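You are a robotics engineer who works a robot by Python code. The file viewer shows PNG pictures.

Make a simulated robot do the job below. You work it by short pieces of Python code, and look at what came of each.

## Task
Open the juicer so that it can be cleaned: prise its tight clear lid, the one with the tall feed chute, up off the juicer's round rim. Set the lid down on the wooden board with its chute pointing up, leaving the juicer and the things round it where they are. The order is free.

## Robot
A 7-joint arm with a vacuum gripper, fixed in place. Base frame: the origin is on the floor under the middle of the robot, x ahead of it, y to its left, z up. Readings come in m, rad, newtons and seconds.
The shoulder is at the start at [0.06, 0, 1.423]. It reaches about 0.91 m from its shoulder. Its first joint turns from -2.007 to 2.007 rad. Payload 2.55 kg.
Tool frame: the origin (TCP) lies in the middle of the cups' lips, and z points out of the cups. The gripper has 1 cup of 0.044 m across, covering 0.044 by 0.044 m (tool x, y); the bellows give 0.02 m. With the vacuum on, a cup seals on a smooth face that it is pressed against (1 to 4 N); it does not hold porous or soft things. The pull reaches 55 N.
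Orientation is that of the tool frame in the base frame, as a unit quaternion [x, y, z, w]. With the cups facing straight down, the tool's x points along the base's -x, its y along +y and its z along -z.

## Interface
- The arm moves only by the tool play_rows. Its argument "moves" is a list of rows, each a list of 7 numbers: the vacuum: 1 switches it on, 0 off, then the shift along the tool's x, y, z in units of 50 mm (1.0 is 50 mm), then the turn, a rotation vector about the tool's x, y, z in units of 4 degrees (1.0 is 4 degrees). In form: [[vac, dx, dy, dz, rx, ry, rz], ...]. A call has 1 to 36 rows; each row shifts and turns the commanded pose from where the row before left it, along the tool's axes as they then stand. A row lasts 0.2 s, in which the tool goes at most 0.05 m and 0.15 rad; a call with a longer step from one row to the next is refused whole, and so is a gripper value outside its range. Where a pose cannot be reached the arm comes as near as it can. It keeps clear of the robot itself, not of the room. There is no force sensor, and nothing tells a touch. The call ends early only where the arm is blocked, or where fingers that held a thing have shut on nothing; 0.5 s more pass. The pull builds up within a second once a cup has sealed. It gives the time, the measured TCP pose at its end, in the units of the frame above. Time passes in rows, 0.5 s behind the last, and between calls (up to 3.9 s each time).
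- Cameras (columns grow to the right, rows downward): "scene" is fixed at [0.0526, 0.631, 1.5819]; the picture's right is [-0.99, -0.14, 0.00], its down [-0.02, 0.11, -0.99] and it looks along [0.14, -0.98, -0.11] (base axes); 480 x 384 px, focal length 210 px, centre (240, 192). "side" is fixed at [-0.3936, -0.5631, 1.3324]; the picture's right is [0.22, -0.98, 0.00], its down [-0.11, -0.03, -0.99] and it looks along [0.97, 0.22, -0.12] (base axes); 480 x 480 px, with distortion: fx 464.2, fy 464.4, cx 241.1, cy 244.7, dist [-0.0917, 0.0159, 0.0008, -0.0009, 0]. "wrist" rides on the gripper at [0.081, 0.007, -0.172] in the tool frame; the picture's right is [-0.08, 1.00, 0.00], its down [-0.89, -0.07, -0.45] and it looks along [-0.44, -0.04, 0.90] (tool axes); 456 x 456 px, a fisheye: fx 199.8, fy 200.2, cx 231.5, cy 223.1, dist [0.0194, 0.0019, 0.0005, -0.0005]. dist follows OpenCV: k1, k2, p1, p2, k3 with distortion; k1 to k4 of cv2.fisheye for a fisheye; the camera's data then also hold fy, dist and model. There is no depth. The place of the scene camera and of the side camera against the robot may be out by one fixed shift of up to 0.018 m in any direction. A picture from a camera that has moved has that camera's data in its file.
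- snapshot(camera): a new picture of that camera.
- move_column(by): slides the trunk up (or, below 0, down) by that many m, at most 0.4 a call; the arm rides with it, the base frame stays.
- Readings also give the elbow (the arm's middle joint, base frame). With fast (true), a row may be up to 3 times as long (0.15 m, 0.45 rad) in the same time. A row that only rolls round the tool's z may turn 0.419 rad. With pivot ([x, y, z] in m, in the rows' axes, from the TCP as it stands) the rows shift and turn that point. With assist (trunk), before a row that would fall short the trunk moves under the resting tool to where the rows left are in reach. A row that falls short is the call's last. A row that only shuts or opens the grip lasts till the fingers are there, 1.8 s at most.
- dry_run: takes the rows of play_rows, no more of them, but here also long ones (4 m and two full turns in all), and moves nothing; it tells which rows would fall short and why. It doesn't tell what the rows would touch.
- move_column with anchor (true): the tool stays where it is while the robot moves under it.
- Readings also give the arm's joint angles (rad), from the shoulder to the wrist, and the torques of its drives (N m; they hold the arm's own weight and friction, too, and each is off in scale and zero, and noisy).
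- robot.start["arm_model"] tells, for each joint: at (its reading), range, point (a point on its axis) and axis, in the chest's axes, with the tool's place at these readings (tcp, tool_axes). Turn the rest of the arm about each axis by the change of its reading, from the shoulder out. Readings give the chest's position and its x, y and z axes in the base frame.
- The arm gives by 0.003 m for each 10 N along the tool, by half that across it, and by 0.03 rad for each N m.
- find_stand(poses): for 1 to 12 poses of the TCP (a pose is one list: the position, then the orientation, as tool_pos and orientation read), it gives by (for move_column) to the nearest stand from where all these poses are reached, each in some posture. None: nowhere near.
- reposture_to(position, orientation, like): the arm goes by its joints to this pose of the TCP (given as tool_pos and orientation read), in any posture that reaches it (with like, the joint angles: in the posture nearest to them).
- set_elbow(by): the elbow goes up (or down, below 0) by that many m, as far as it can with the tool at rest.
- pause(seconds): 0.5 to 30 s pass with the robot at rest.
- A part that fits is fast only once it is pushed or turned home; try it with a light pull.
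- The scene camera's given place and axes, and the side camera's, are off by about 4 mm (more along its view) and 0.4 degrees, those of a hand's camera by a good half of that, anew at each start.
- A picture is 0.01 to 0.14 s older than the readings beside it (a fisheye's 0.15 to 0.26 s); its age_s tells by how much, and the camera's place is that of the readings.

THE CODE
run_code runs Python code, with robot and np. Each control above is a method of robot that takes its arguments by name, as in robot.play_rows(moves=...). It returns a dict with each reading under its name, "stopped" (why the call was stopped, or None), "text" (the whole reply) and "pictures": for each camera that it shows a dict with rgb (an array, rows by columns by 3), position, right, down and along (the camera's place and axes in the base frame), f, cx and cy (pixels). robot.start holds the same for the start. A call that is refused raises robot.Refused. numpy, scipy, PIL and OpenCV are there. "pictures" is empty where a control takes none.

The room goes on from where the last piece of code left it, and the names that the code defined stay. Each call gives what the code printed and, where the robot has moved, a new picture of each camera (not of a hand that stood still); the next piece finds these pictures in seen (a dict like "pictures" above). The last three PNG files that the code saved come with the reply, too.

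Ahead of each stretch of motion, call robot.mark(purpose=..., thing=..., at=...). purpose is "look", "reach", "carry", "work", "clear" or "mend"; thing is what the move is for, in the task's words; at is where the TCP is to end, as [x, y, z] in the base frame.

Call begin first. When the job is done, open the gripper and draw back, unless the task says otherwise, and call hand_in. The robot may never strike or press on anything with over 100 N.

Request:
begin()

```text
The code runs in /workdir/runs/start0.
time: 0.0
tool_pos: [0.3951, -0.0414, 1.311]
orientation: [-0.001, 1.0, 0.0, 0.0]
joint angles: [0.127, 0.164, -0.187, 2.203, 0.0, 0.96, -0.127]
joint torques: [-0.02, -6.86, -4.5, -4.49, -0.01, 0.01, 0.02]
elbow: [0.118, -0.0067, 1.7356]
trunk travel left (down, up): [-0.975, 0.015]
chest position: [0.0009, 0.0001, 1.4224]
chest axes: [[1.0, 0.0, -0.0003], [0.0, 1.0, -0.0009], [0.0003, 0.0009, 1.0]]
at 0 s; pictures: scene, wrist, side
```

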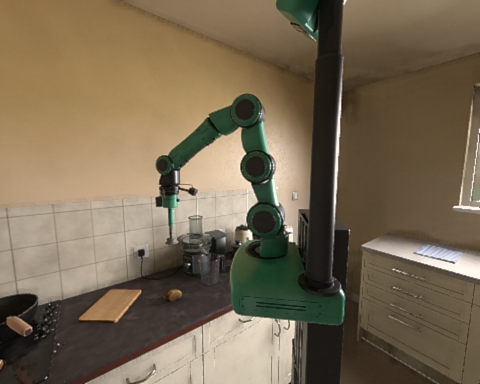

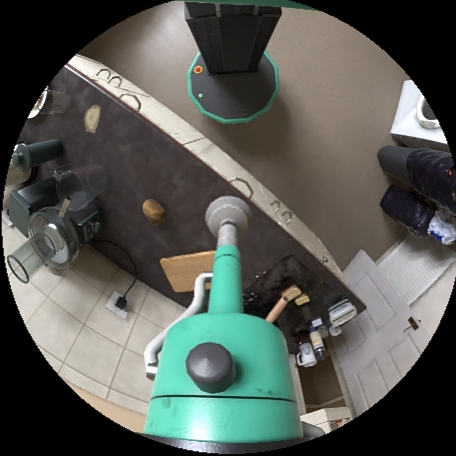

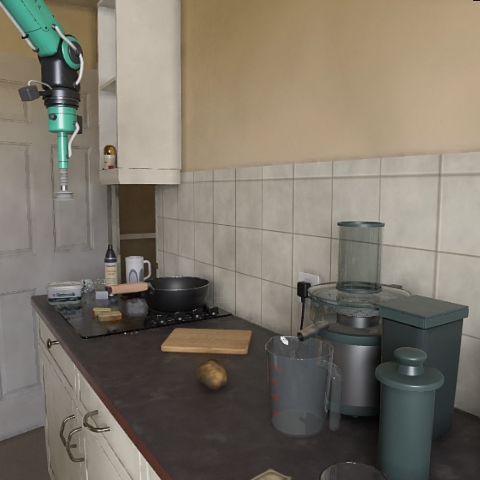

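```python
import pprint, cv2
from PIL import Image
S=robot.start
for k,v in S.items():
    if k!='pictures': print(k, v)
for c,p in S['pictures'].items():
    print(c,{k:v for k,v in p.items() if k!='rgb'})
def crop(p,box,s,name):
    im=Image.fromarray(np.asarray(p['rgb']).astype(np.uint8)).crop(box)
    im=im.resize((int(im.width*s),int(im.height*s)),Image.BICUBIC); im.save(name); return im
P0=S['pictures']
crop(P0['side'],(250,200,480,480),4,'a.png')
crop(P0['scene'],(150,190,270,310),8,'b.png')
crop(P0['wrist'],(0,130,160,310),6,'c.png')
```

```text
stopped None
text time: 0.0
tool_pos: [0.3951, -0.0414, 1.311]
orientation: [-0.001, 1.0, 0.0, 0.0]
joint angles: [0.127, 0.164, -0.187, 2.203, 0.0, 0.96, -0.127]
joint torques: [-0.02, -6.86, -4.5, -4.49, -0.01, 0.01, 0.02]
elbow: [0.118, -0.0067, 1.7356]
trunk travel left (down, up): [-0.975, 0.015]
chest position: [0.0009, 0.0001, 1.4224]
chest axes: [[1.0, 0.0, -0.0003], [0.0, 1.0, -0.0009], [0.0003, 0.0009, 1.0]]
time 0.0
tool_pos [0.3951, -0.0414, 1.311]
orientation [-0.001, 1.0, 0.0, 0.0]
joint angles [0.127, 0.164, -0.187, 2.203, 0.0, 0.96, -0.127]
joint torques [-0.02, -6.86, -4.5, -4.49, -0.01, 0.01, 0.02]
elbow [0.118, -0.0067, 1.7356]
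trunk travel left (down, up) [-0.975, 0.015]
chest position [0.0009, 0.0001, 1.4224]
chest axes [[1.0, 0.0, -0.0003], [0.0, 1.0, -0.0009], [0.0003, 0.0009, 1.0]]
arm_model {'at': [0.12793, 0.16441, -0.18623, 2.20278, 0.00017, 0.95993, -0.12793], 'range': [[-1.95477, 1.95477], [-0.31416, 2.70526], [-0.45379, 1.65806], [0.03491, 2.56563], [-2.86234, 2.86234], [-2.00713, 0.95993], [-3.00197, 3.00197]], 'point': [[0.0596, -0.0012, -0.0998], [0.0595, -0.0013, 0.0002], [0.0849, -0.0048, 0.155], [0.117, -0.009, 0.3126], [0.2195, -0.0222, 0.2839], [0.3944, -0.0446, 0.1607], [0.3944, -0.0445, 0.0907]], 'axis': [[0.0003, 0.0009, -1.0], [0.1277, 0.9918, 0.001], [0.1277, 0.9918, 0.001], [0.1277, 0.9918, 0.001], [0.813, -0.1041, -0.5729], [0.1278, 0.9918, 0.0011], [0.0009, 0.001, -1.0]], 'slides': [False, False, False, False, False, False, False], 'tcp': [0.3946, -0.0443, -0.1123], 'tool_axes': [[-1.0, 0.0002, -0.0009], [0.0002, 1.0, 0.001], [0.0009, 0.001, -1.0]]}
scene {'position': array([0.0526, 0.631 , 1.5819]), 'right': array([-0.9903, -0.1388,  0.    ]), 'down': array([-0.0155,  0.1104, -0.9938]), 'along': array([ 0.138 , -0.9841, -0.1114]), 'f': 209.6, 'cx': 240.0, 'cy': 192.0, 'age_s': 0.043}
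wrist {'position': array([ 0.315 , -0.0361,  1.4832]), 'right': array([ 7.940e-02,  9.969e-01, -8.000e-04]), 'down': array([ 0.8926, -0.0707,  0.4453]), 'along': array([ 0.4438, -0.036 , -0.8953]), 'f': 199.8, 'cx': 231.5, 'cy': 223.1, 'fy': 200.2, 'dist': array([ 0.0194,  0.0019,  0.0005, -0.0005]), 'model': 'fisheye', 'age_s': 0.187}
side {'position': array([-0.3936, -0.5631,  1.3324]), 'right': array([ 0.219 , -0.9757,  0.    ]), 'down': array([-0.1123, -0.0252, -0.9934]), 'along': array([ 0.9692,  0.2175, -0.1151]), 'f': 464.2, 'cx': 241.1, 'cy': 244.7, 'fy': 464.4, 'dist': array([-0.0917,  0.0159,  0.0008, -0.0009,  0.    ]), 'model': 'radial', 'age_s': 0.1}
at 0 s; pictures: a.png, b.png, c.png
```

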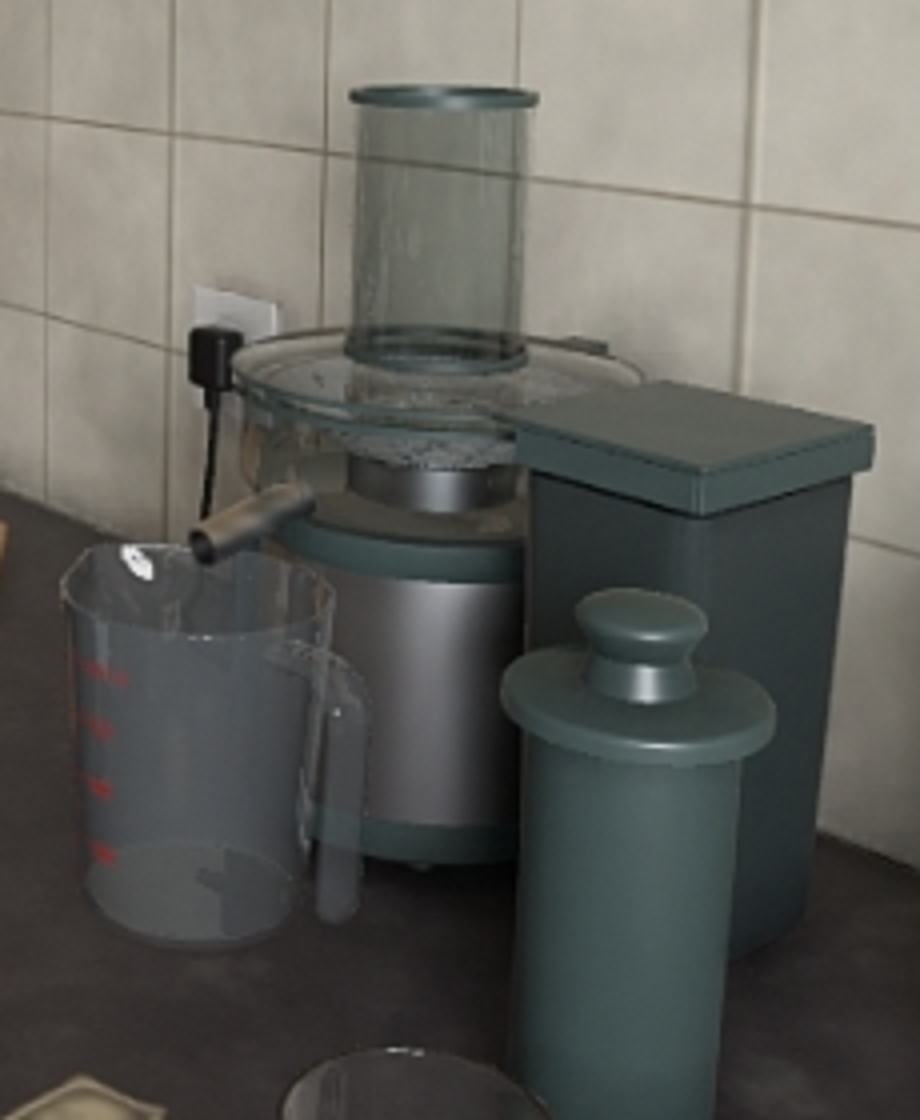

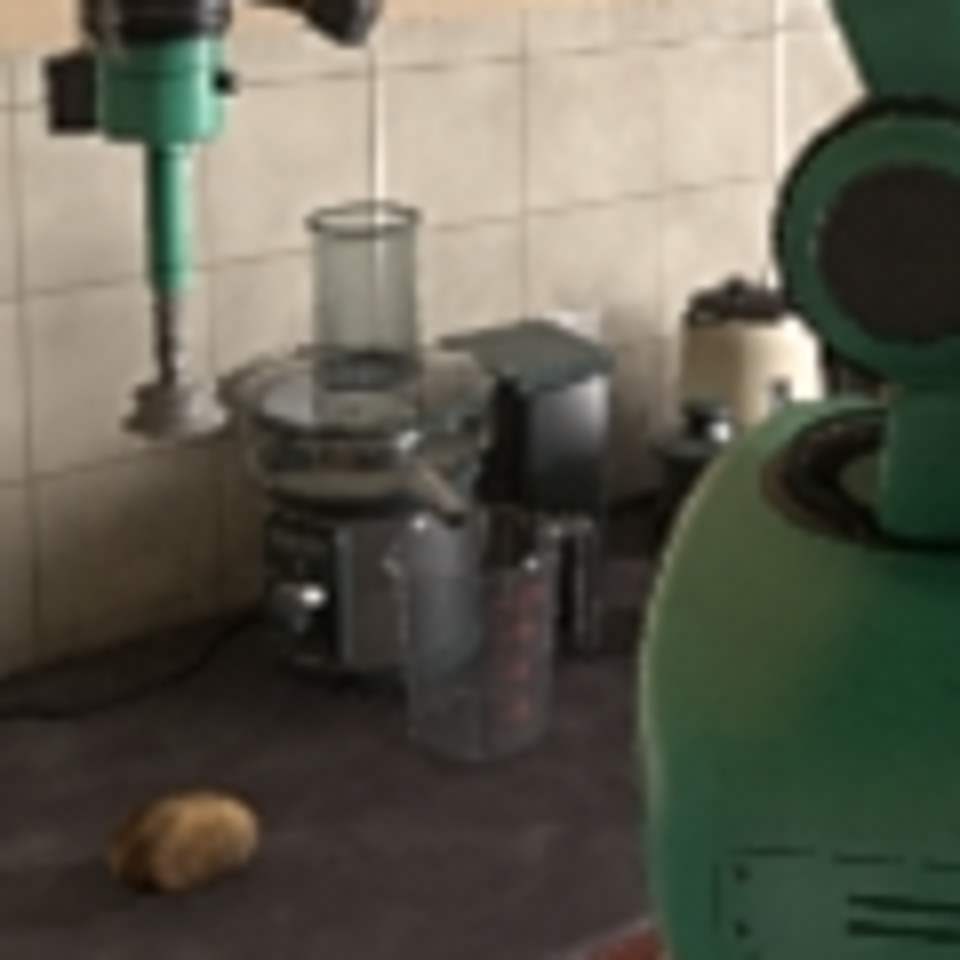

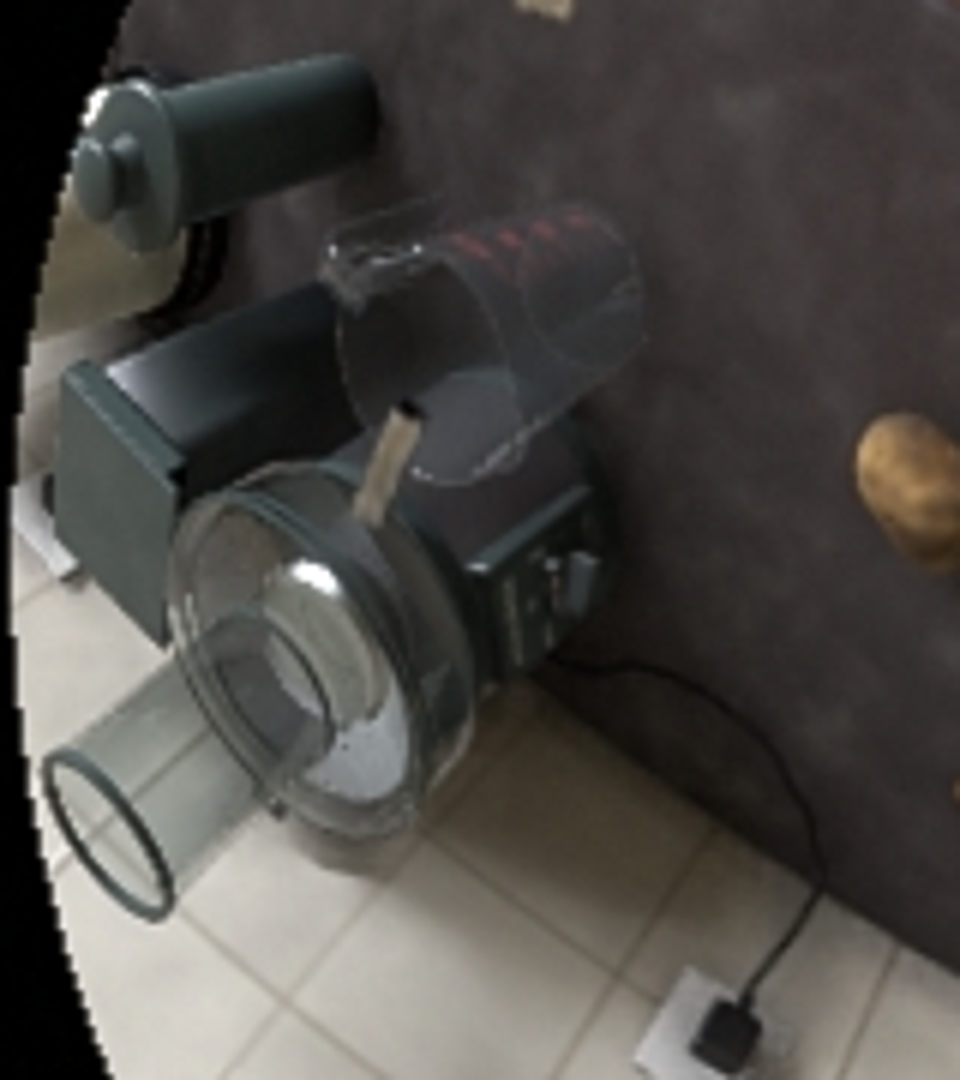

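```python
from scipy.spatial.transform import Rotation as R
from scipy.optimize import least_squares
def K(p): return np.array([[p['f'],0,p['cx']],[0,p.get('fy',p['f']),p['cy']],[0,0,1.]])
def Rm(p): return np.array([p['right'],p['down'],p['along']])
def proj(p,X):
    X=np.atleast_2d(X).astype(float)
    Xc=(X-p['position'])@Rm(p).T
    m=p.get('model')
    if m=='fisheye':
        r=np.hypot(Xc[:,0],Xc[:,1]); th=np.arctan2(r,Xc[:,2]); k=p['dist']
        td=th*(1+k[0]*th**2+k[1]*th**4+k[2]*th**6+k[3]*th**8)
        return np.c_[p['cx']+p['f']*td*Xc[:,0]/r,p['cy']+p['fy']*td*Xc[:,1]/r]
    d=np.array(p['dist'],float) if m else np.zeros(5)
    return cv2.projectPoints(Xc,np.zeros(3),np.zeros(3),K(p),d)[0][:,0]
def ray(p,uv):
    m=p.get('model')
    if m=='fisheye':
        x=(uv[0]-p['cx'])/p['f']; y=(uv[1]-p['cy'])/p['fy']; td=np.hypot(x,y); th=td;k=p['dist']
        for i in range(30): th=td/(1+k[0]*th**2+k[1]*th**4+k[2]*th**6+k[3]*th**8)
        v=np.array([np.sin(th)*x/td,np.sin(th)*y/td,np.cos(th)])
    else:
        d=np.array(p['dist'],float) if m else np.zeros(5)
        q=cv2.undistortPoints(np.array([[uv]],float),K(p),d)[0,0]; v=np.array([q[0],q[1],1])
    v=Rm(p).T@v; return v/np.linalg.norm(v)
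def tri(obs):
    A=np.zeros((3,3));b=np.zeros(3)
    for p,uv in obs:
        d=ray(p,uv);M=np.eye(3)-np.outer(d,d);A+=M;b+=M@p['position']
    X=np.linalg.solve(A,b)
    return X,[np.round(proj(p,X)[0]-uv,1) for p,uv in obs]
def onz(p,uv,z):
    d=ray(p,uv);return p['position']+d*(z-p['position'][2])/d[2]
def un(box,s,uv): return np.array([box[0]+uv[0]/s-0.5,box[1]+uv[1]/s-0.5])
A=lambda u,v:(P0['side'],un((250,200),4,(u,v)))
B=lambda u,v:(P0['scene'],un((150,190),8,(u,v)))
C=lambda u,v:(P0['wrist'],un((0,130),6,(u,v)))
print('chute top',tri([A(444,96),B(364,217),C(108,835)]))
print('chute base',tri([A(437,350),B(368,368),C(265,700)]))
print('spout tip',tri([A(202,547),B(455,518),C(408,410)]))
print('potato',tri([(P0['side'],(212,375)),B(185,840),(P0['wrist'],(153.5,210))]))
print('cup',proj(P0['side'],S['tool_pos']),proj(P0['scene'],S['tool_pos']),proj(P0['wrist'],S['tool_pos']))
crop(P0['side'],(140,300,280,400),6,'a.png')
crop(P0['scene'],(60,260,200,340),6,'b.png')
crop(P0['wrist'],(130,180,290,320),6,'c.png')
```

```text
chute top (array([ 0.50695571, -0.59202871,  1.27399664]), [array([-0.4, -1.2]), array([-0.2,  1.8]), array([-2.8,  1.8])])
chute base (array([ 0.50832   , -0.59382074,  1.15469134]), [array([ 0.4, -2.8]), array([-0.3,  1.5]), array([-1.5, -0. ])])
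spout tip (array([ 0.40502701, -0.49096282,  1.08173975]), [array([ 0.1, -2.6]), array([0.1, 1.5]), array([-1.5,  0.6])])
potato (array([ 0.51960785, -0.29502299,  0.94762029]), [array([ 0.3, -2.8]), array([0.5, 1.8]), array([-1. ,  0.8])])
cup [[ 66.05305473 202.87475313]] [[170.28515667 245.78684254]] [[232.7770863  218.03183873]]
at 0 s; pictures: a.png, b.png, c.png
```

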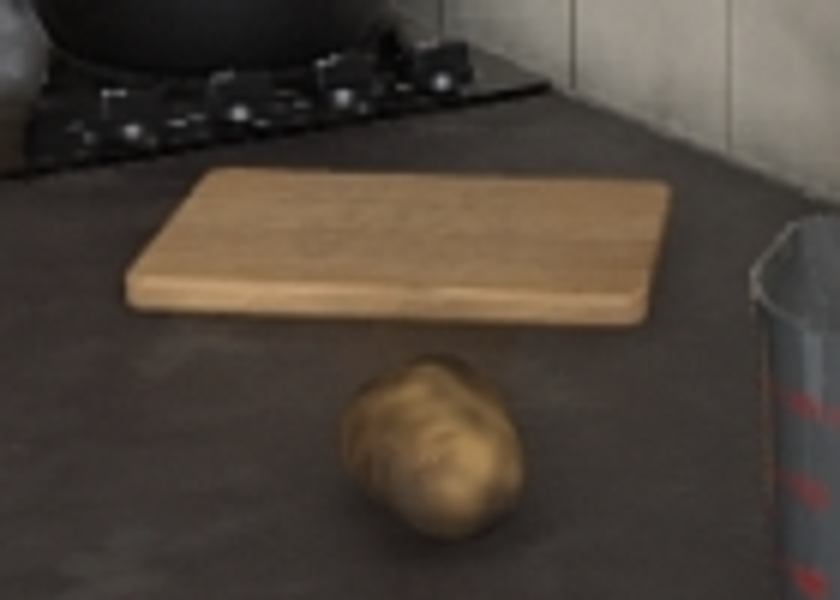

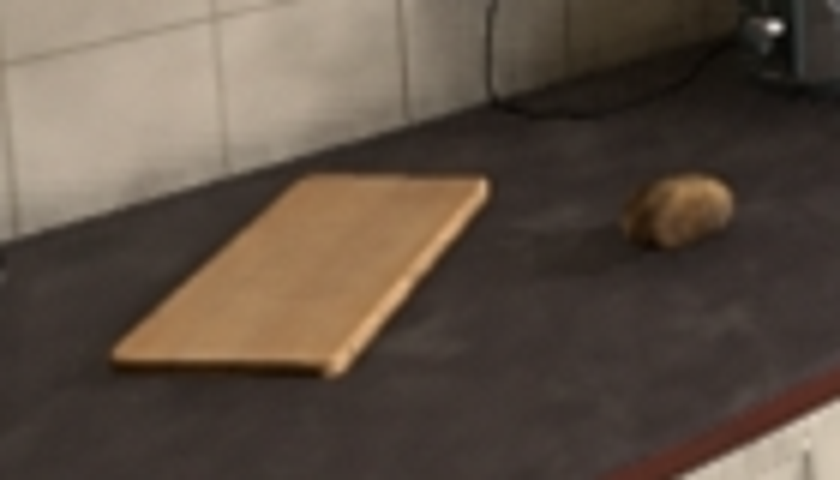

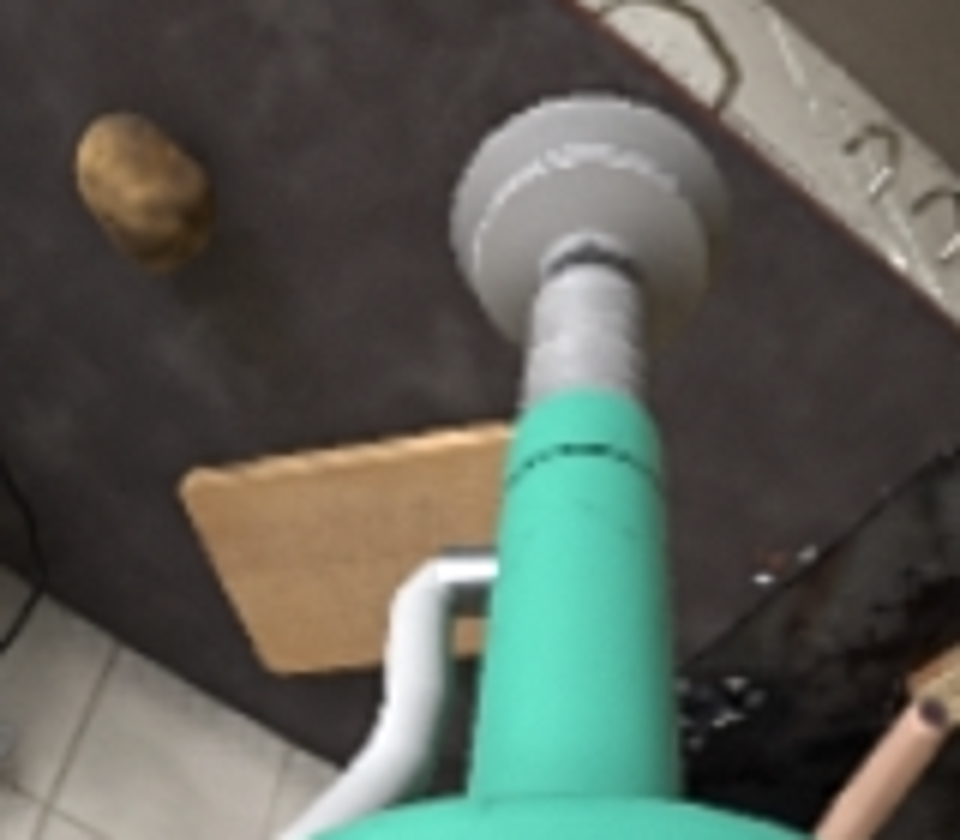

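```python
crop(P0['side'],(10,70,120,220),7,'a.png')
crop(P0['scene'],(140,160,210,260),10,'b.png')
crop(P0['side'],(295,210,425,340),8,'c.png')
```

```text
at 0 s; pictures: a.png, b.png, c.png
```

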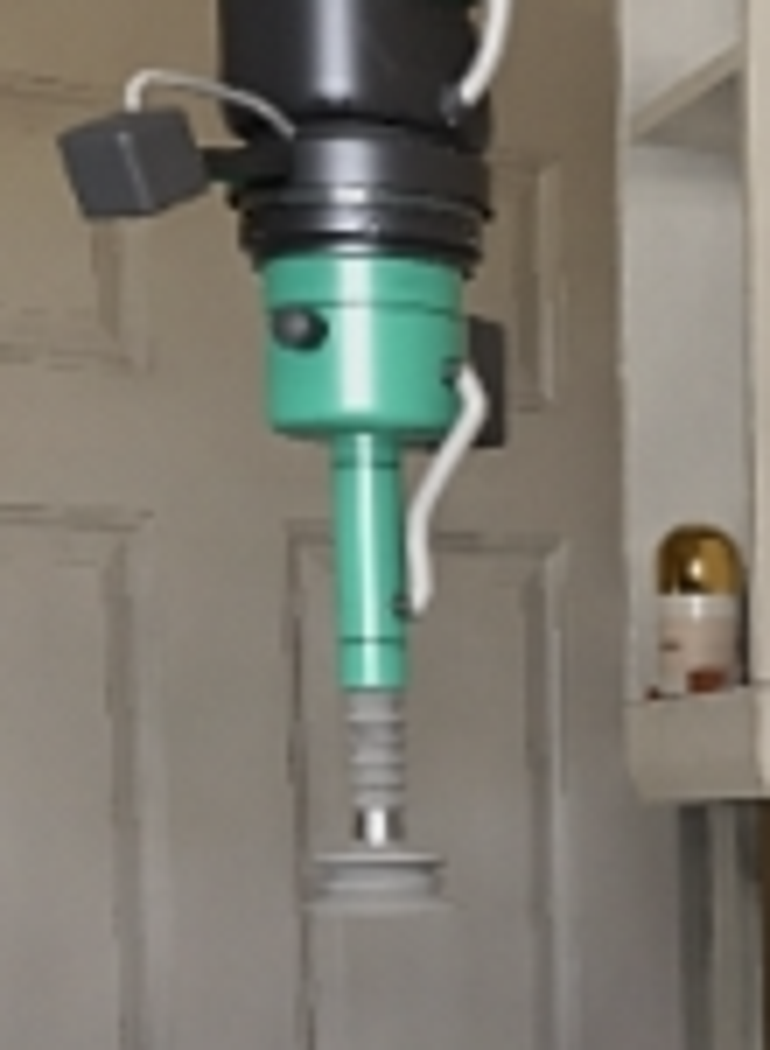

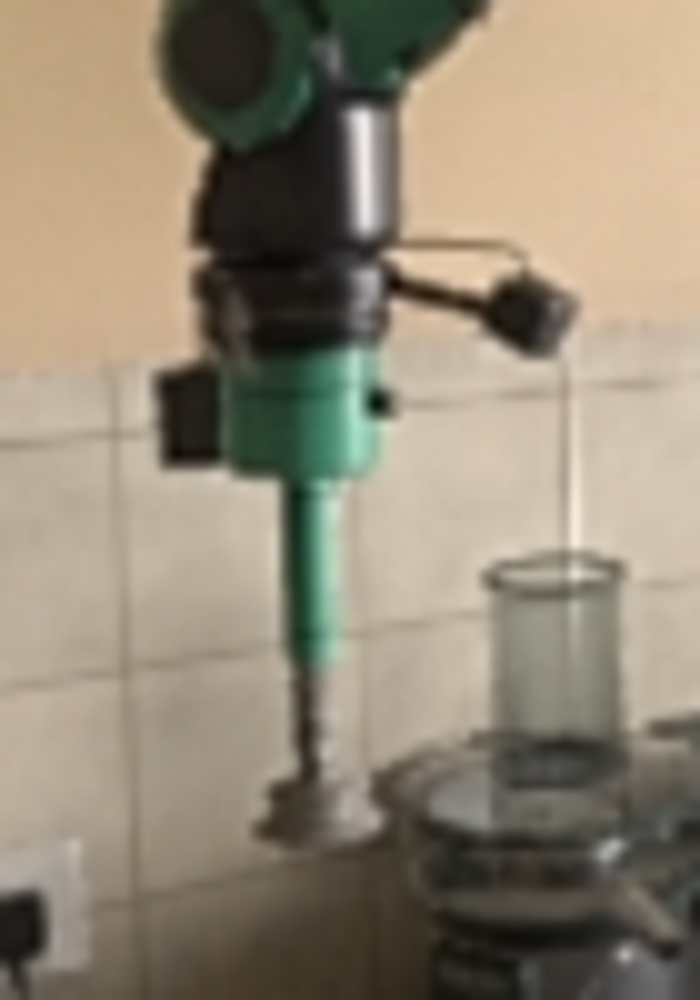

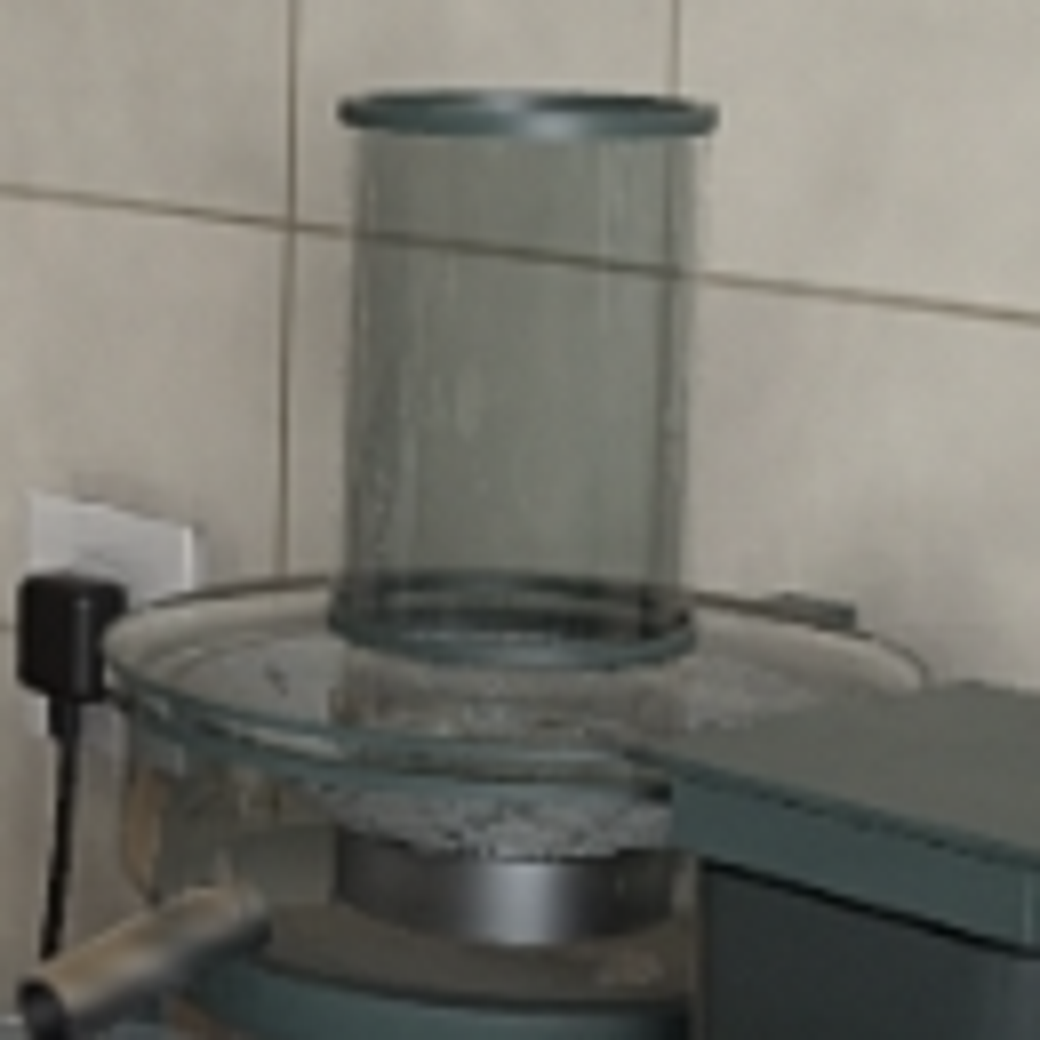

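```python
def U(box,s): return lambda u,v: un(box,s,(u,v))
a1=U((250,200),4); b1=U((150,190),8); c1=U((0,130),6)
a2=U((140,300),6); b2=U((60,260),6); c2=U((130,180),6)
a3=U((10,70),7); b3=U((140,160),10); a4=U((295,210),8)
pts={
 'ctop':dict(side=a4(528,113),scene=b3(556,572),wrist=c1(108,835)),
 'cbase':dict(side=a4(513,620),scene=b1(368,368)),
 'spout':dict(side=a1(202,547),scene=b1(455,518),wrist=c1(408,410)),
 'potato':dict(side=a2(432,446),scene=b2(678,211),wrist=c2(143,191)),
 'bFR':dict(side=a2(647,293),scene=b2(491,177),wrist=c2(178,478)),
 'bBR':dict(side=a2(673,181),scene=b2(303,174),wrist=c2(272,677)),
 'bFL':dict(side=a2(120,277),scene=b2(338,366)),
 'bBL':dict(side=a2(212,167),scene=b2(105,359)),
 'pknob':dict(side=a1(642,612),wrist=c1(96,178)),
 'plug':dict(side=a1(213,355),wrist=c1(727,1035)),
}
fixed=[(np.array(S['tool_pos']),dict(side=a3(380,908),scene=b3(318,828),wrist=c2(591,226)))]
def adj(p,dp,dr):
    q=dict(p); q['position']=p['position']+dp; M=R.from_rotvec(dr).as_matrix()
    for k in('right','down','along'): q[k]=M@p[k]
    return q
names=list(pts)
def cams(x):
    return dict(side=adj(P0['side'],x[0:3]+x[18:21],x[3:6]),scene=adj(P0['scene'],x[6:9]+x[18:21],x[9:12]),wrist=adj(P0['wrist'],x[12:15],x[15:18]))
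def res(x):
    c=cams(x);r=[x[0:3]/.005,x[3:6]/.006,x[6:9]/.005,x[9:12]/.006,x[12:15]/.0025,x[15:18]/.004,x[18:21]/.01]
    for i,n in enumerate(names):
        X=x[21+3*i:24+3*i]
        for k,uv in pts[n].items(): r.append((proj(c[k],X)[0]-uv)/0.6)
    for X,o in fixed:
        for k,uv in o.items(): r.append((proj(c[k],X)[0]-uv)/0.5)
    return np.concatenate(r)
x0=np.concatenate([np.zeros(21)]+[tri([(P0[k],uv) for k,uv in pts[n].items()])[0] for n in names])
sol=least_squares(res,x0);x=sol.x
np.set_printoptions(precision=4,suppress=True,linewidth=150)
print(x[:21].reshape(-1,3),sol.cost)
for i,n in enumerate(names): print(n,x[21+3*i:24+3*i])
print(sol.fun[21:].round(1))
CC=cams(x)
```

```text
[[ 0.0015 -0.0001 -0.001 ]
 [ 0.0003 -0.0002  0.0002]
 [-0.0003 -0.     -0.0006]
 [ 0.0082  0.0027 -0.0005]
 [ 0.0003  0.0046  0.0016]
 [-0.0019 -0.0009  0.0004]
 [ 0.005  -0.0005 -0.0064]] 8.264467974643056
ctop [ 0.511  -0.5932  1.2646]
cbase [ 0.5094 -0.5931  1.1432]
spout [ 0.4078 -0.492   1.0714]
potato [ 0.5266 -0.2939  0.937 ]
bFR [ 0.7187 -0.3302  0.9299]
bBR [ 0.8857 -0.3092  0.9292]
bFL [ 0.6908 -0.1053  0.9291]
bBL [ 0.8556 -0.0855  0.9294]
pknob [ 0.2493 -0.6564  1.1074]
plug [ 0.7967 -0.461   1.0752]
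[ 0.  -0.1 -0.4  0.4 -0.1 -0.2  0.1 -0.2  0.1  0.6  0.4 -0.5  0.5  0.2  0.8 -0.3  0.5 -0.4  0.   0.4  0.5 -0.5 -0.7  0.7  0.2 -0.1 -0.9  1.1  0.2
 -0.4 -0.   0.4  0.  -0.3 -0.2  0.4 -0.3 -0.7  0.  -0.1  0.1  0.1 -0.3  0.4 -1.   0.5 -0.1  0.1 -0.1  0.1  0.1  0.1  0.  -0.5  0.4 -0. ]
at 0 s; pictures: none, as the robot has not moved
```

```python
from PIL import ImageDraw
def circ(c,r,n=72):
    t=np.linspace(0,2*np.pi,n,endpoint=False);return np.c_[c[0]+r*np.cos(t),c[1]+r*np.sin(t),np.full(n,c[2])]
def over(p,box,s,name,sets,gain=1.0):
    a=np.asarray(p['rgb']).astype(float)
    a=255*(a/255)**(1/gain)
    im=Image.fromarray(a.astype(np.uint8)).crop(box); im=im.resize((int(im.width*s),int(im.height*s)),Image.BICUBIC)
    d=ImageDraw.Draw(im)
    cols=['red','yellow','cyan','magenta','lime','orange']
    for j,X in enumerate(sets):
        for u,v in proj(p,X):
            uu=(u+.5-box[0])*s;vv=(v+.5-box[1])*s
            d.ellipse([uu-1.5,vv-1.5,uu+1.5,vv+1.5],fill=cols[j%6])
    im.save(name)
L=np.array([0.510,-0.593])
sets=[circ([*L,1.2646],0.043),circ([*L,1.143],0.043),circ([*L,1.134],0.097)]
over(CC['side'],(295,210,425,340),8,'a.png',sets)
over(CC['scene'],(165,205,235,275),14,'b.png',sets)
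over(CC['wrist'],(0,185,105,290),10,'c.png',sets,1.3)
```

```text
at 0 s; pictures: a.png, b.png, c.png
```

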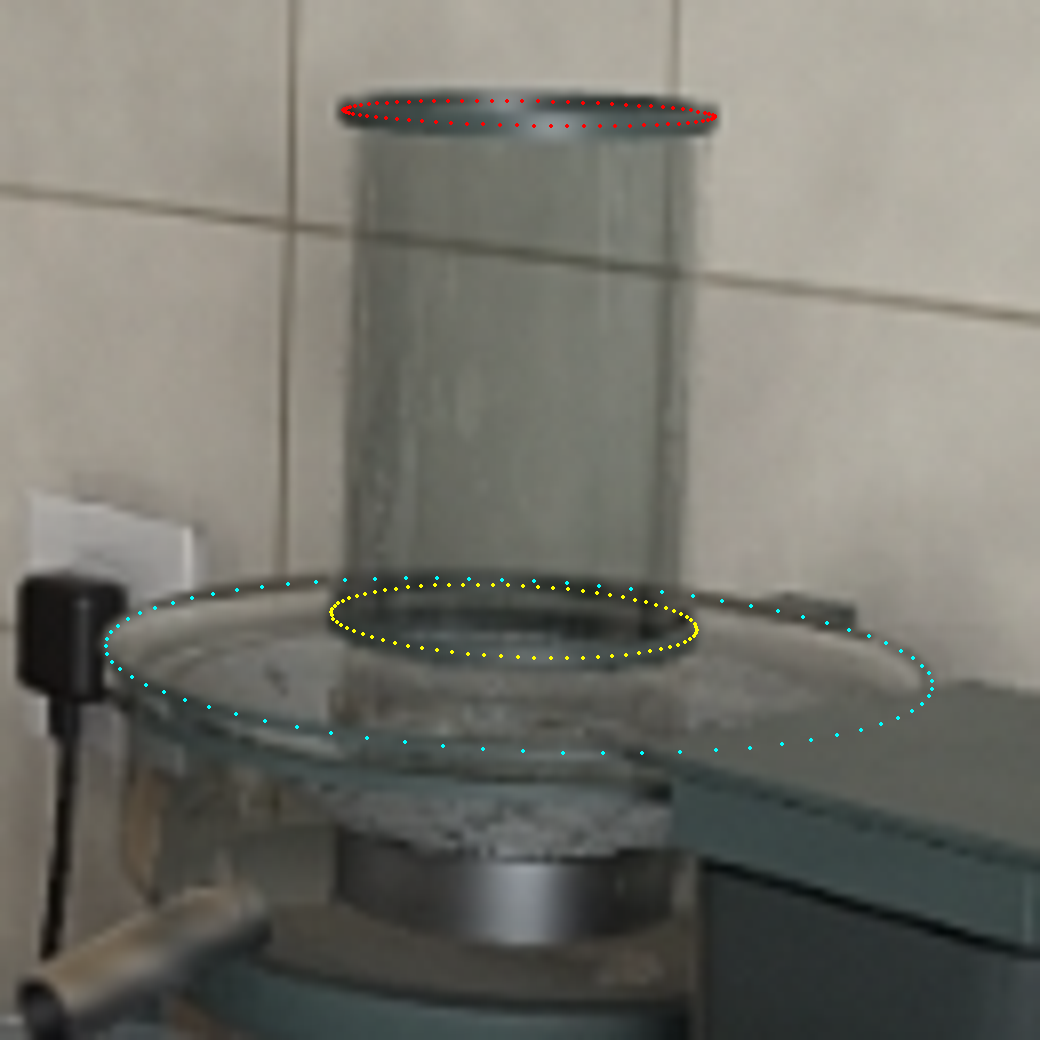

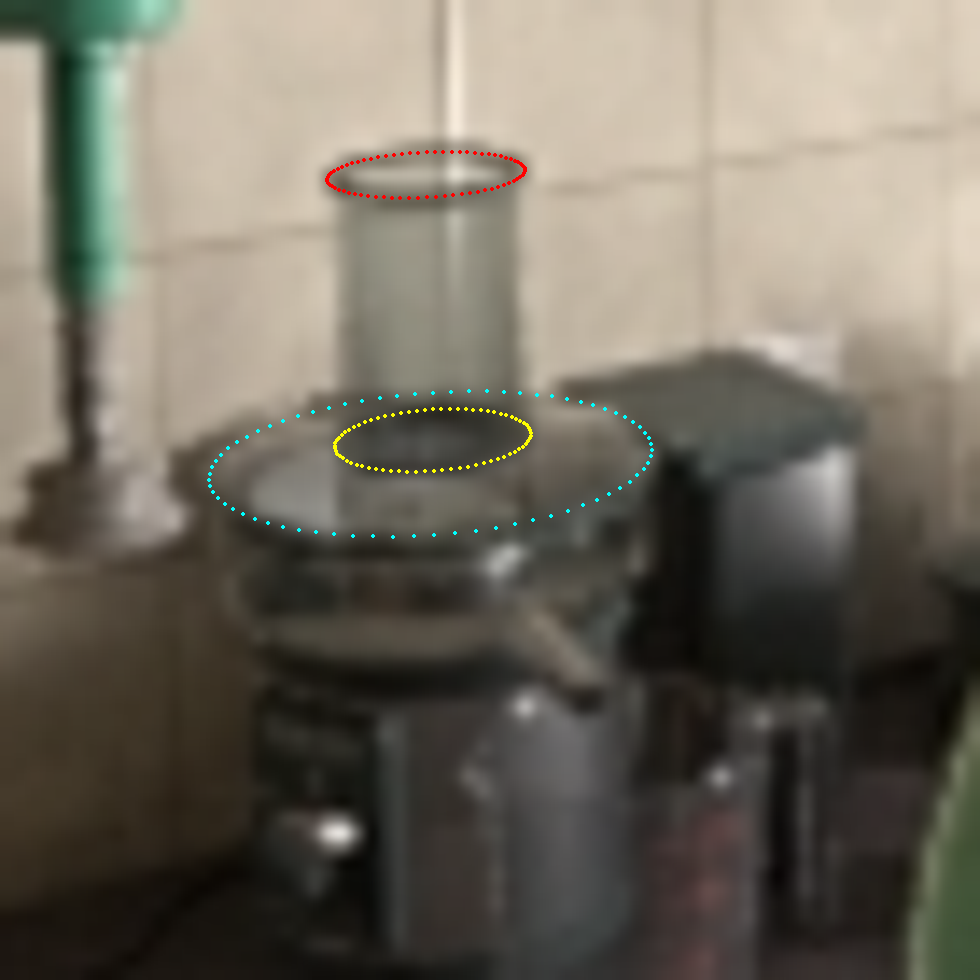

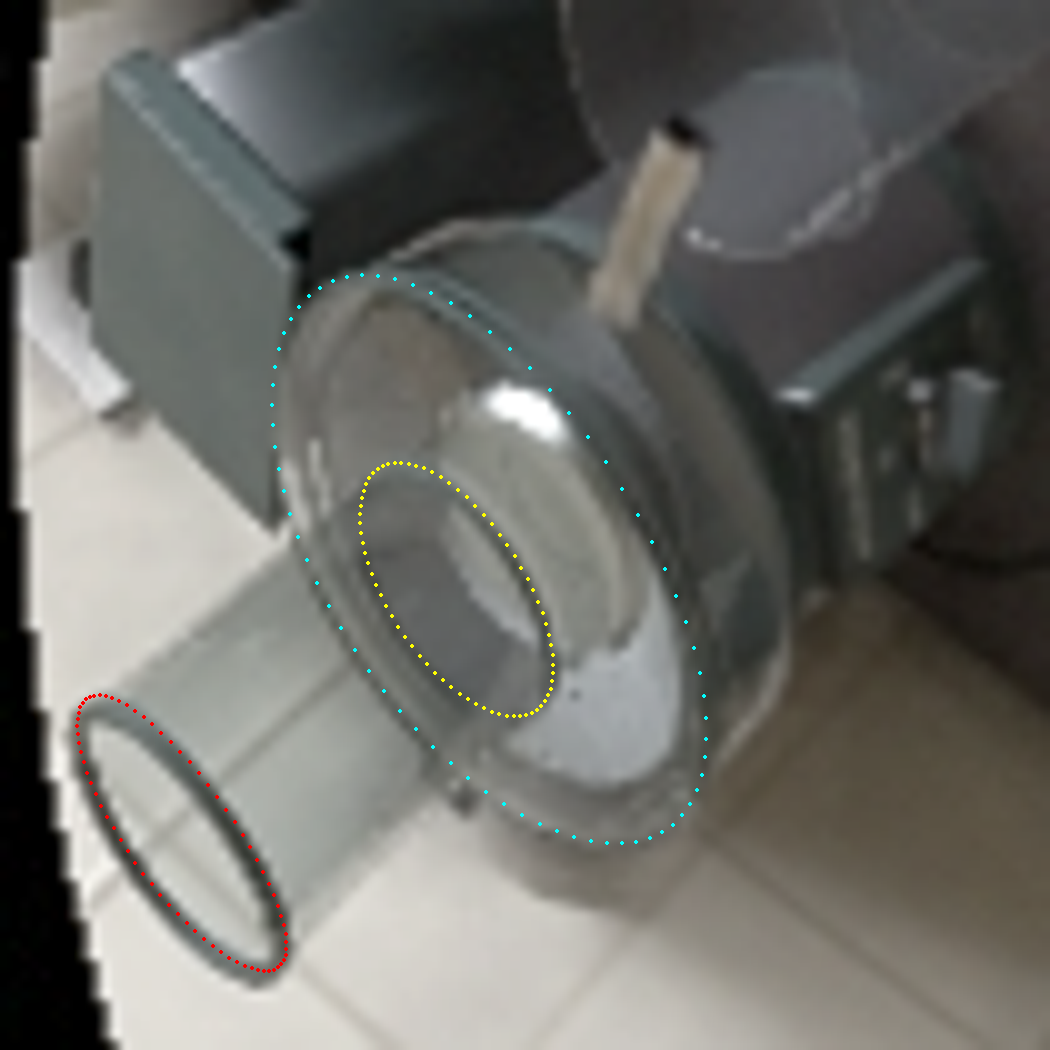

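```python
print('tab',tri([(CC['side'],a4(815,606)),(CC['wrist'],un((0,185),10,(452,785)))]))
sh=np.array([0.0605,0.0])
def pose_R(az,lean,roll=0):
    # tool z leans outward along azimuth az; roll about tool z (deg)
    R0=R.from_quat([0,1,0,0])
    return R.from_euler('z',az,degrees=True)*R.from_euler('y',-lean,degrees=True)*R0*R.from_euler('z',roll,degrees=True)
d=(L-sh);azL=np.degrees(np.arctan2(d[1],d[0]));uL=d/np.linalg.norm(d);print(azL,np.linalg.norm(d))
Bc=np.array([0.788,-0.2075]);d=Bc-sh;azB=np.degrees(np.arctan2(d[1],d[0]));uB=d/np.linalg.norm(d);print(azB,np.linalg.norm(d))
for lean in [0,3,5,7,8,9,10,12,14,16]:
    g=[*(L-0.073*uL),1.135];b=[*(Bc-0.073*uB),0.96]
    out=[]
    for p,az in((g,azL),(b,azB)):
        try:
            r=robot.find_stand(poses=[list(map(float,p))+list(map(float,pose_R(az,lean).as_quat()))]);out.append(r['text'] if isinstance(r,dict) else r)
        except Exception as e: out.append(str(e))
    print(lean,pose_R(azL,lean).as_matrix()[:,2],out)
```

```text
tab (array([ 0.5888, -0.6717,  1.133 ]), [array([-0.1,  0.3]), array([-0.2,  0.1])])
-52.837504491710824 0.7441097029336468
-15.919387832117664 0.7565133838868947
0 [ 0.  0. -1.] ['by: None', 'by: None']
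3 [ 0.0316 -0.0417 -0.9986] ['by: None', 'by: None']
5 [ 0.0526 -0.0695 -0.9962] ['by: None', 'by: None']
7 [ 0.0736 -0.0971 -0.9925] ['by: None', 'by: None']
8 [ 0.0841 -0.1109 -0.9903] ['by: None', 'by: None']
9 [ 0.0945 -0.1247 -0.9877] ['by: None', 'by: None']
10 [ 0.1049 -0.1384 -0.9848] ['by: None', 'by: None']
12 [ 0.1256 -0.1657 -0.9781] ['by: None', 'by: None']
14 [ 0.1461 -0.1928 -0.9703] ['by: None', 'by: None']
16 [ 0.1665 -0.2197 -0.9613] ['by: 0.0', 'by: None']
at 0 s; pictures: scene, wrist, side
```

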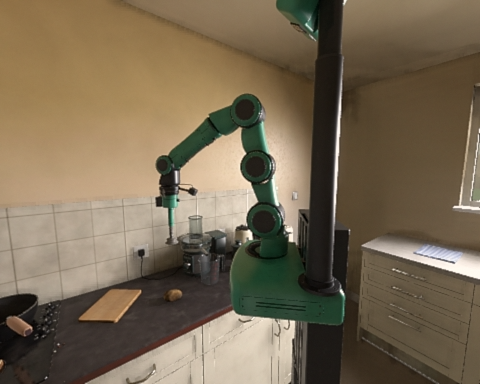

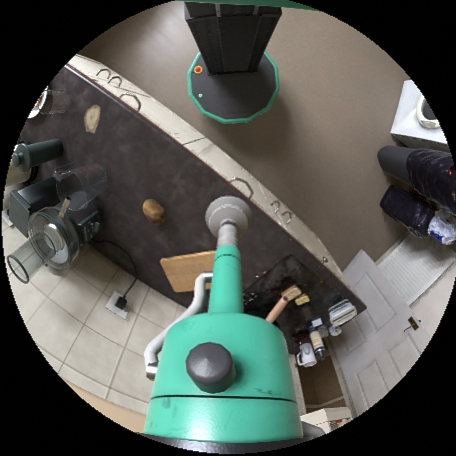

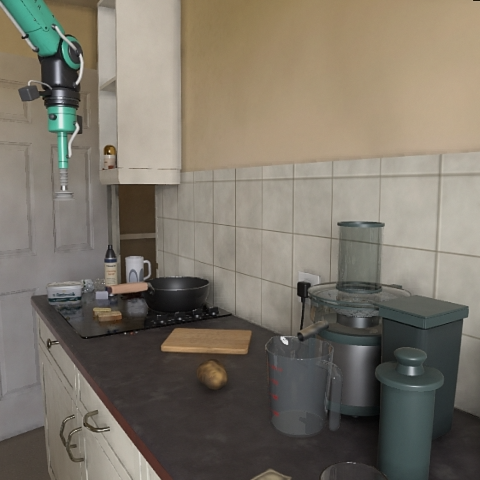

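```python
AM=S['arm_model']
q_at=np.array(AM['at']);rng=np.array(AM['range']);PT=np.array(AM['point']);AX=np.array(AM['axis']);AX/=np.linalg.norm(AX,axis=1)[:,None]
CH=np.array(S['chest axes']).T;CP=np.array(S['chest position'])
def fk(q,dz=0,all=False):
    Rr=np.eye(3);t=np.zeros(3);js=[]
    for i in range(7):
        js.append(CH@(Rr@PT[i]+t)+CP+[0,0,dz])
        Ri=R.from_rotvec(AX[i]*(q[i]-q_at[i])).as_matrix()
        t=t+Rr@(PT[i]-Ri@PT[i]);Rr=Rr@Ri
    p=CH@(Rr@np.array(AM['tcp'])+t)+CP+[0,0,dz];M=CH@Rr@np.array(AM['tool_axes']).T
    return (p,M,np.array(js)) if all else (p,M)
print(fk(q_at))
from scipy.optimize import minimize
def minlean(p,dzr=(-0.9,0.015)):
    az=np.arctan2(p[1],p[0]-.06)
    def qq(x): return np.array([x[5],x[0],x[1],x[2],0,x[3],0])
    r=minimize(lambda x:fk(qq(x),x[4])[1][:2,2]@[np.cos(az),np.sin(az)],[1.2,0,.6,.9,max(dzr[0],min(dzr[1],p[2]-1.1)),-az],method='SLSQP',bounds=[rng[1],rng[2],rng[3],rng[5],dzr,rng[0]],constraints=dict(type='eq',fun=lambda x:fk(qq(x),x[4])[0]-p))
    return round(np.degrees(np.arcsin(r.fun)),1),r.x,r.success
for z in [1.115,1.125,1.135,1.15,1.17,1.19,1.22,1.25]:
    print(z,minlean(np.array([*(L-0.074*uL),z])))
for off in [0.074,0.09,0.11,0.13]:
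    print(off,minlean(np.array([*(Bc-off*uB),0.96])))
```

```text
(array([ 0.3955, -0.0443,  1.31  ]), array([[-1.    ,  0.0002,  0.0006],
       [ 0.0002,  1.    ,  0.0001],
       [-0.0006,  0.0001, -1.    ]]))
1.115 (np.float64(10.8), array([ 1.4366, -0.2247,  0.7809,  0.9599,  0.015 ,  0.921 ]), True)
1.125 (np.float64(11.0), array([ 1.4089, -0.2247,  0.8051,  0.9599,  0.015 ,  0.9209]), True)
1.135 (np.float64(11.3), array([ 1.3816, -0.2247,  0.8281,  0.9599,  0.015 ,  0.9209]), True)
1.15 (np.float64(11.7), array([ 1.3418, -0.2247,  0.8607,  0.9599,  0.015 ,  0.9209]), True)
1.17 (np.float64(12.3), array([ 1.2903, -0.2247,  0.9006,  0.9599,  0.015 ,  0.9209]), True)
1.19 (np.float64(13.1), array([ 1.2406, -0.2247,  0.9369,  0.9599,  0.015 ,  0.9209]), True)
1.22 (np.float64(14.5), array([ 1.169 , -0.2247,  0.985 ,  0.9599,  0.015 ,  0.9209]), True)
1.25 (np.float64(16.0), array([ 1.1008, -0.2247,  1.026 ,  0.9599,  0.015 ,  0.9209]), True)
0.074 (np.float64(12.4), array([ 1.5709, -0.2247,  0.6183,  0.9599, -0.1076,  0.276 ]), True)
0.09 (np.float64(9.9), array([ 1.5709, -0.2247,  0.6624,  0.9599, -0.0919,  0.276 ]), True)
0.11 (np.float64(6.9), array([ 1.5709, -0.2247,  0.7151,  0.9599, -0.0741,  0.2759]), True)
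0.13 (np.float64(4.0), array([ 1.571 , -0.2248,  0.7656,  0.9599, -0.058 ,  0.2759]), True)
at 0 s; pictures: none, as the robot has not moved
```

```python
def rows_to(p0,R0,poses,vac):
    rows=[];p=np.array(p0,float);Rc=R0
    for p1,R1 in poses:
        d=Rc.inv().apply(np.array(p1)-p)/0.05
        r=np.degrees((Rc.inv()*R1).as_rotvec())/4
        rows.append([vac,*map(float,d),*map(float,r)]);p=np.array(p1,float);Rc=R1
    return rows
p0=np.array(S['tool_pos']);R0=R.from_quat(S['orientation'])
for roll in (90,-90): print(roll,pose_R(azL,12,roll).as_matrix()[:,1],uL)
for lean in [10,11,12,13,14,15,16]:
    Rg=pose_R(azL,lean,90);g=np.array([*(L-0.074*uL),1.136]);z=Rg.as_matrix()[:,2]
    r=robot.dry_run(moves=rows_to(p0,R0,[(g-0.05*z,Rg),(g,Rg),(g+0.01*z,Rg),(g+[0,0,.03],Rg),(g+[0,0,.06],Rg)],0))
    print(lean,r['text'])
```

```text
90 [ 0.5909 -0.7795  0.2079] [ 0.6041 -0.7969]
-90 [-0.5909  0.7795 -0.2079] [ 0.6041 -0.7969]
10 would fall short: row 1, 2, 3, 4, 5 (row 1: joint 3, 6 at its end (1 is at the shoulder); short by 0.031 m and 0.14 rad; no clear posture reaches the last pose from here; it does with the tool turned by [-0.035, -0.262, 0.035] rad about the base axes; with assist the robot looks for a place from which the rows are in reach)
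11 would fall short: row 1, 2, 3, 4, 5 (row 1: joint 6 at its end (1 is at the shoulder); short by 0.021 m and 0.105 rad; no clear posture reaches the last pose from here; it does with the tool turned by [-0.035, -0.262, 0.035] rad about the base axes; with assist the robot looks for a place from which the rows are in reach)
12 would fall short: row 4, 5 (row 4: joint 6 at its end (1 is at the shoulder); short by 0.02 m and 0.0 rad; no clear posture reaches the last pose from here; it does with the tool turned by [-0.035, -0.262, 0.035] rad about the base axes; with assist the robot looks for a place from which the rows are in reach)
13 would fall short: row 5 (row 5: joint 6 at its end (1 is at the shoulder); short by 0.021 m and 0.0 rad; no clear posture reaches the last pose from here; it does with the tool turned by [-0.035, -0.262, 0.035] rad about the base axes; with assist the robot looks for a place from which the rows are in reach)
14 every row is in reach
15 every row is in reach
16 every row is in reach
at 0 s; pictures: scene, wrist, side
```

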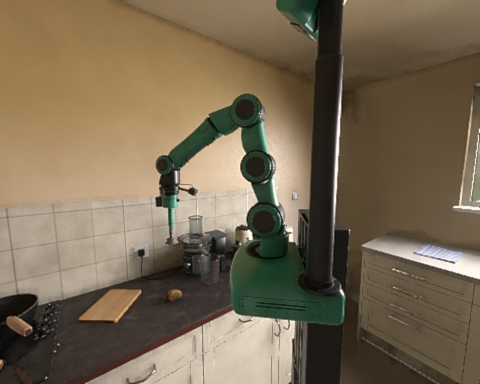

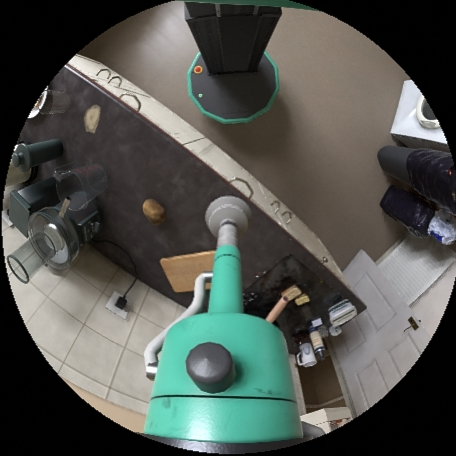

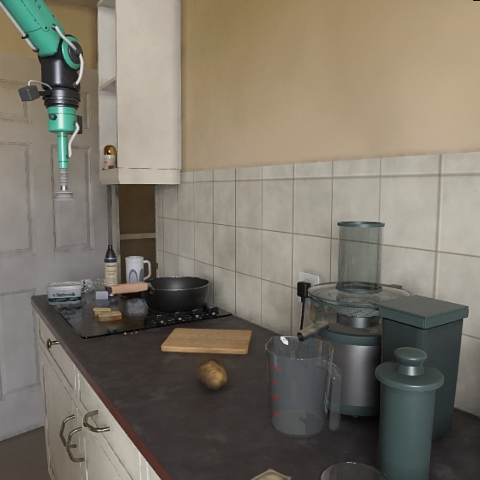

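```python
from scipy.spatial.transform import Slerp
def ss(t): t=np.clip(t,0,1); return t*t*(3-2*t)
def line(pa,Ra,pb,Rb,n,rot_end=1.0,ease=True):
    sl=Slerp([0,1],R.concatenate([Ra,Rb]));out=[]
    for i in range(1,n+1):
        t=i/n;s=ss(t) if ease else t
        out.append((np.array(pa)+(np.array(pb)-pa)*s,sl(float(ss(t/rot_end) if ease else min(1,t/rot_end)))))
    return out
cmd=[p0,R0]
def show(r):
    print(r['text'])
def go(poses,vac,**kw):
    global last
    rows=rows_to(cmd[0],cmd[1],poses,vac)
    last=robot.play_rows(moves=rows,**kw)
    cmd[0],cmd[1]=np.array(poses[-1][0]),poses[-1][1]
    show(last)
    print('err',np.array(last['tool_pos'])-cmd[0],np.degrees((R.from_quat(last['orientation'])*cmd[1].inv()).as_rotvec()))
    return last
def dry(poses,vac=0):
    t=robot.dry_run(moves=rows_to(cmd[0],cmd[1],poses,vac))['text'];print(t);return 'every row' in t
Rg=pose_R(azL,12.3,90);g=np.array([*(L-0.073*uL),1.137]);z=Rg.as_matrix()[:,2]
pre=g-0.045*z
path=line(p0,R0,pre,Rg,18)
rw=np.array(rows_to(p0,R0,path,0));print(np.linalg.norm(rw[:,1:4],axis=1).max(),np.linalg.norm(rw[:,4:],axis=1).max()*4,np.degrees((R0.inv()*Rg).magnitude()))
n=18
while np.linalg.norm(rw[:,4:],axis=1).max()*4>8.4:
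    n+=1;path=line(p0,R0,pre,Rg,n);rw=np.array(rows_to(p0,R0,path,0))
print(n)
if dry(path):
    robot.mark(purpose='reach',thing='clear lid of the juicer',at=list(map(float,g)))
    r1=go(path,0)
```

```text
0.8416420239281381 11.881983800558423 143.17299488606739
26
every row is in reach
time: 5.7
tool_pos: [0.4593, -0.5292, 1.1796]
orientation: [0.943, 0.315, 0.033, 0.103]
joint angles: [0.923, 1.192, -0.192, 0.967, -0.005, 0.958, 1.574]
joint torques: [-0.11, -17.01, -7.82, -4.79, -0.09, -0.19, -0.01]
elbow: [0.2373, -0.2357, 1.5367]
joints allow a turn about the tool's z of: [1.396, -4.538]
trunk travel left (down, up): [-0.975, 0.015]
chest position: [0.0006, -0.002, 1.4237]
chest axes: [[1.0, 0.0, -0.0008], [0.0, 1.0, 0.0009], [0.0008, -0.0009, 1.0]]
err [-0.0008 -0.002  -0.0014] [-0.1843  0.0512 -0.2361]
at 6 s; pictures: scene, wrist, side
```

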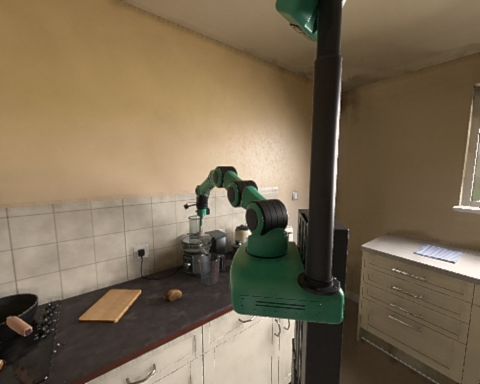

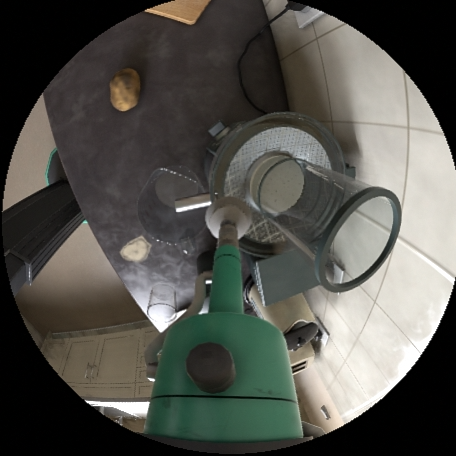

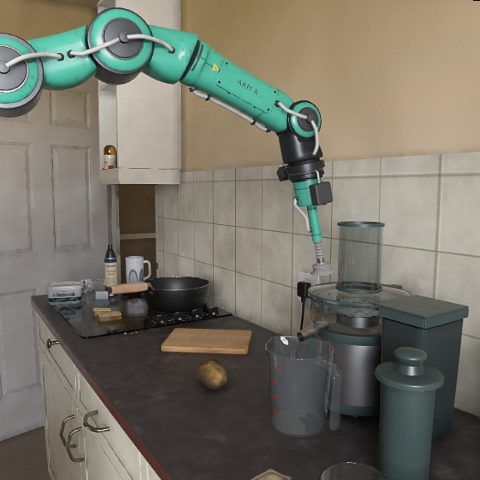

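```python
P1={k:dict(v) for k,v in seen.items()}
dpw=R0.inv().apply(x[12:15]);drw=R0.inv().apply(x[15:18])
def cal(P,r):
    Rt=R.from_quat(r['orientation'])
    return dict(side=adj(P['side'],x[0:3]+x[18:21],x[3:6]),scene=adj(P['scene'],x[6:9]+x[18:21],x[9:12]),wrist=adj(P['wrist'],Rt.apply(dpw),Rt.apply(drw)))
def cupring(r,rad=0.022,dz=0):
    return np.array(r['tool_pos'])+R.from_quat(r['orientation']).apply(circ([0,0,dz],rad,36))
C1=cal(P1,r1)
over(C1['wrist'],(185,95,415,305),5,'a.png',sets+[cupring(r1)],1.3)
over(C1['wrist'],(185,95,415,305),5,'b.png',[],1.3)
over(C1['side'],(290,200,425,340),8,'c.png',sets+[cupring(r1)],1.1)
```

```text
at 6 s; pictures: a.png, b.png, c.png
```

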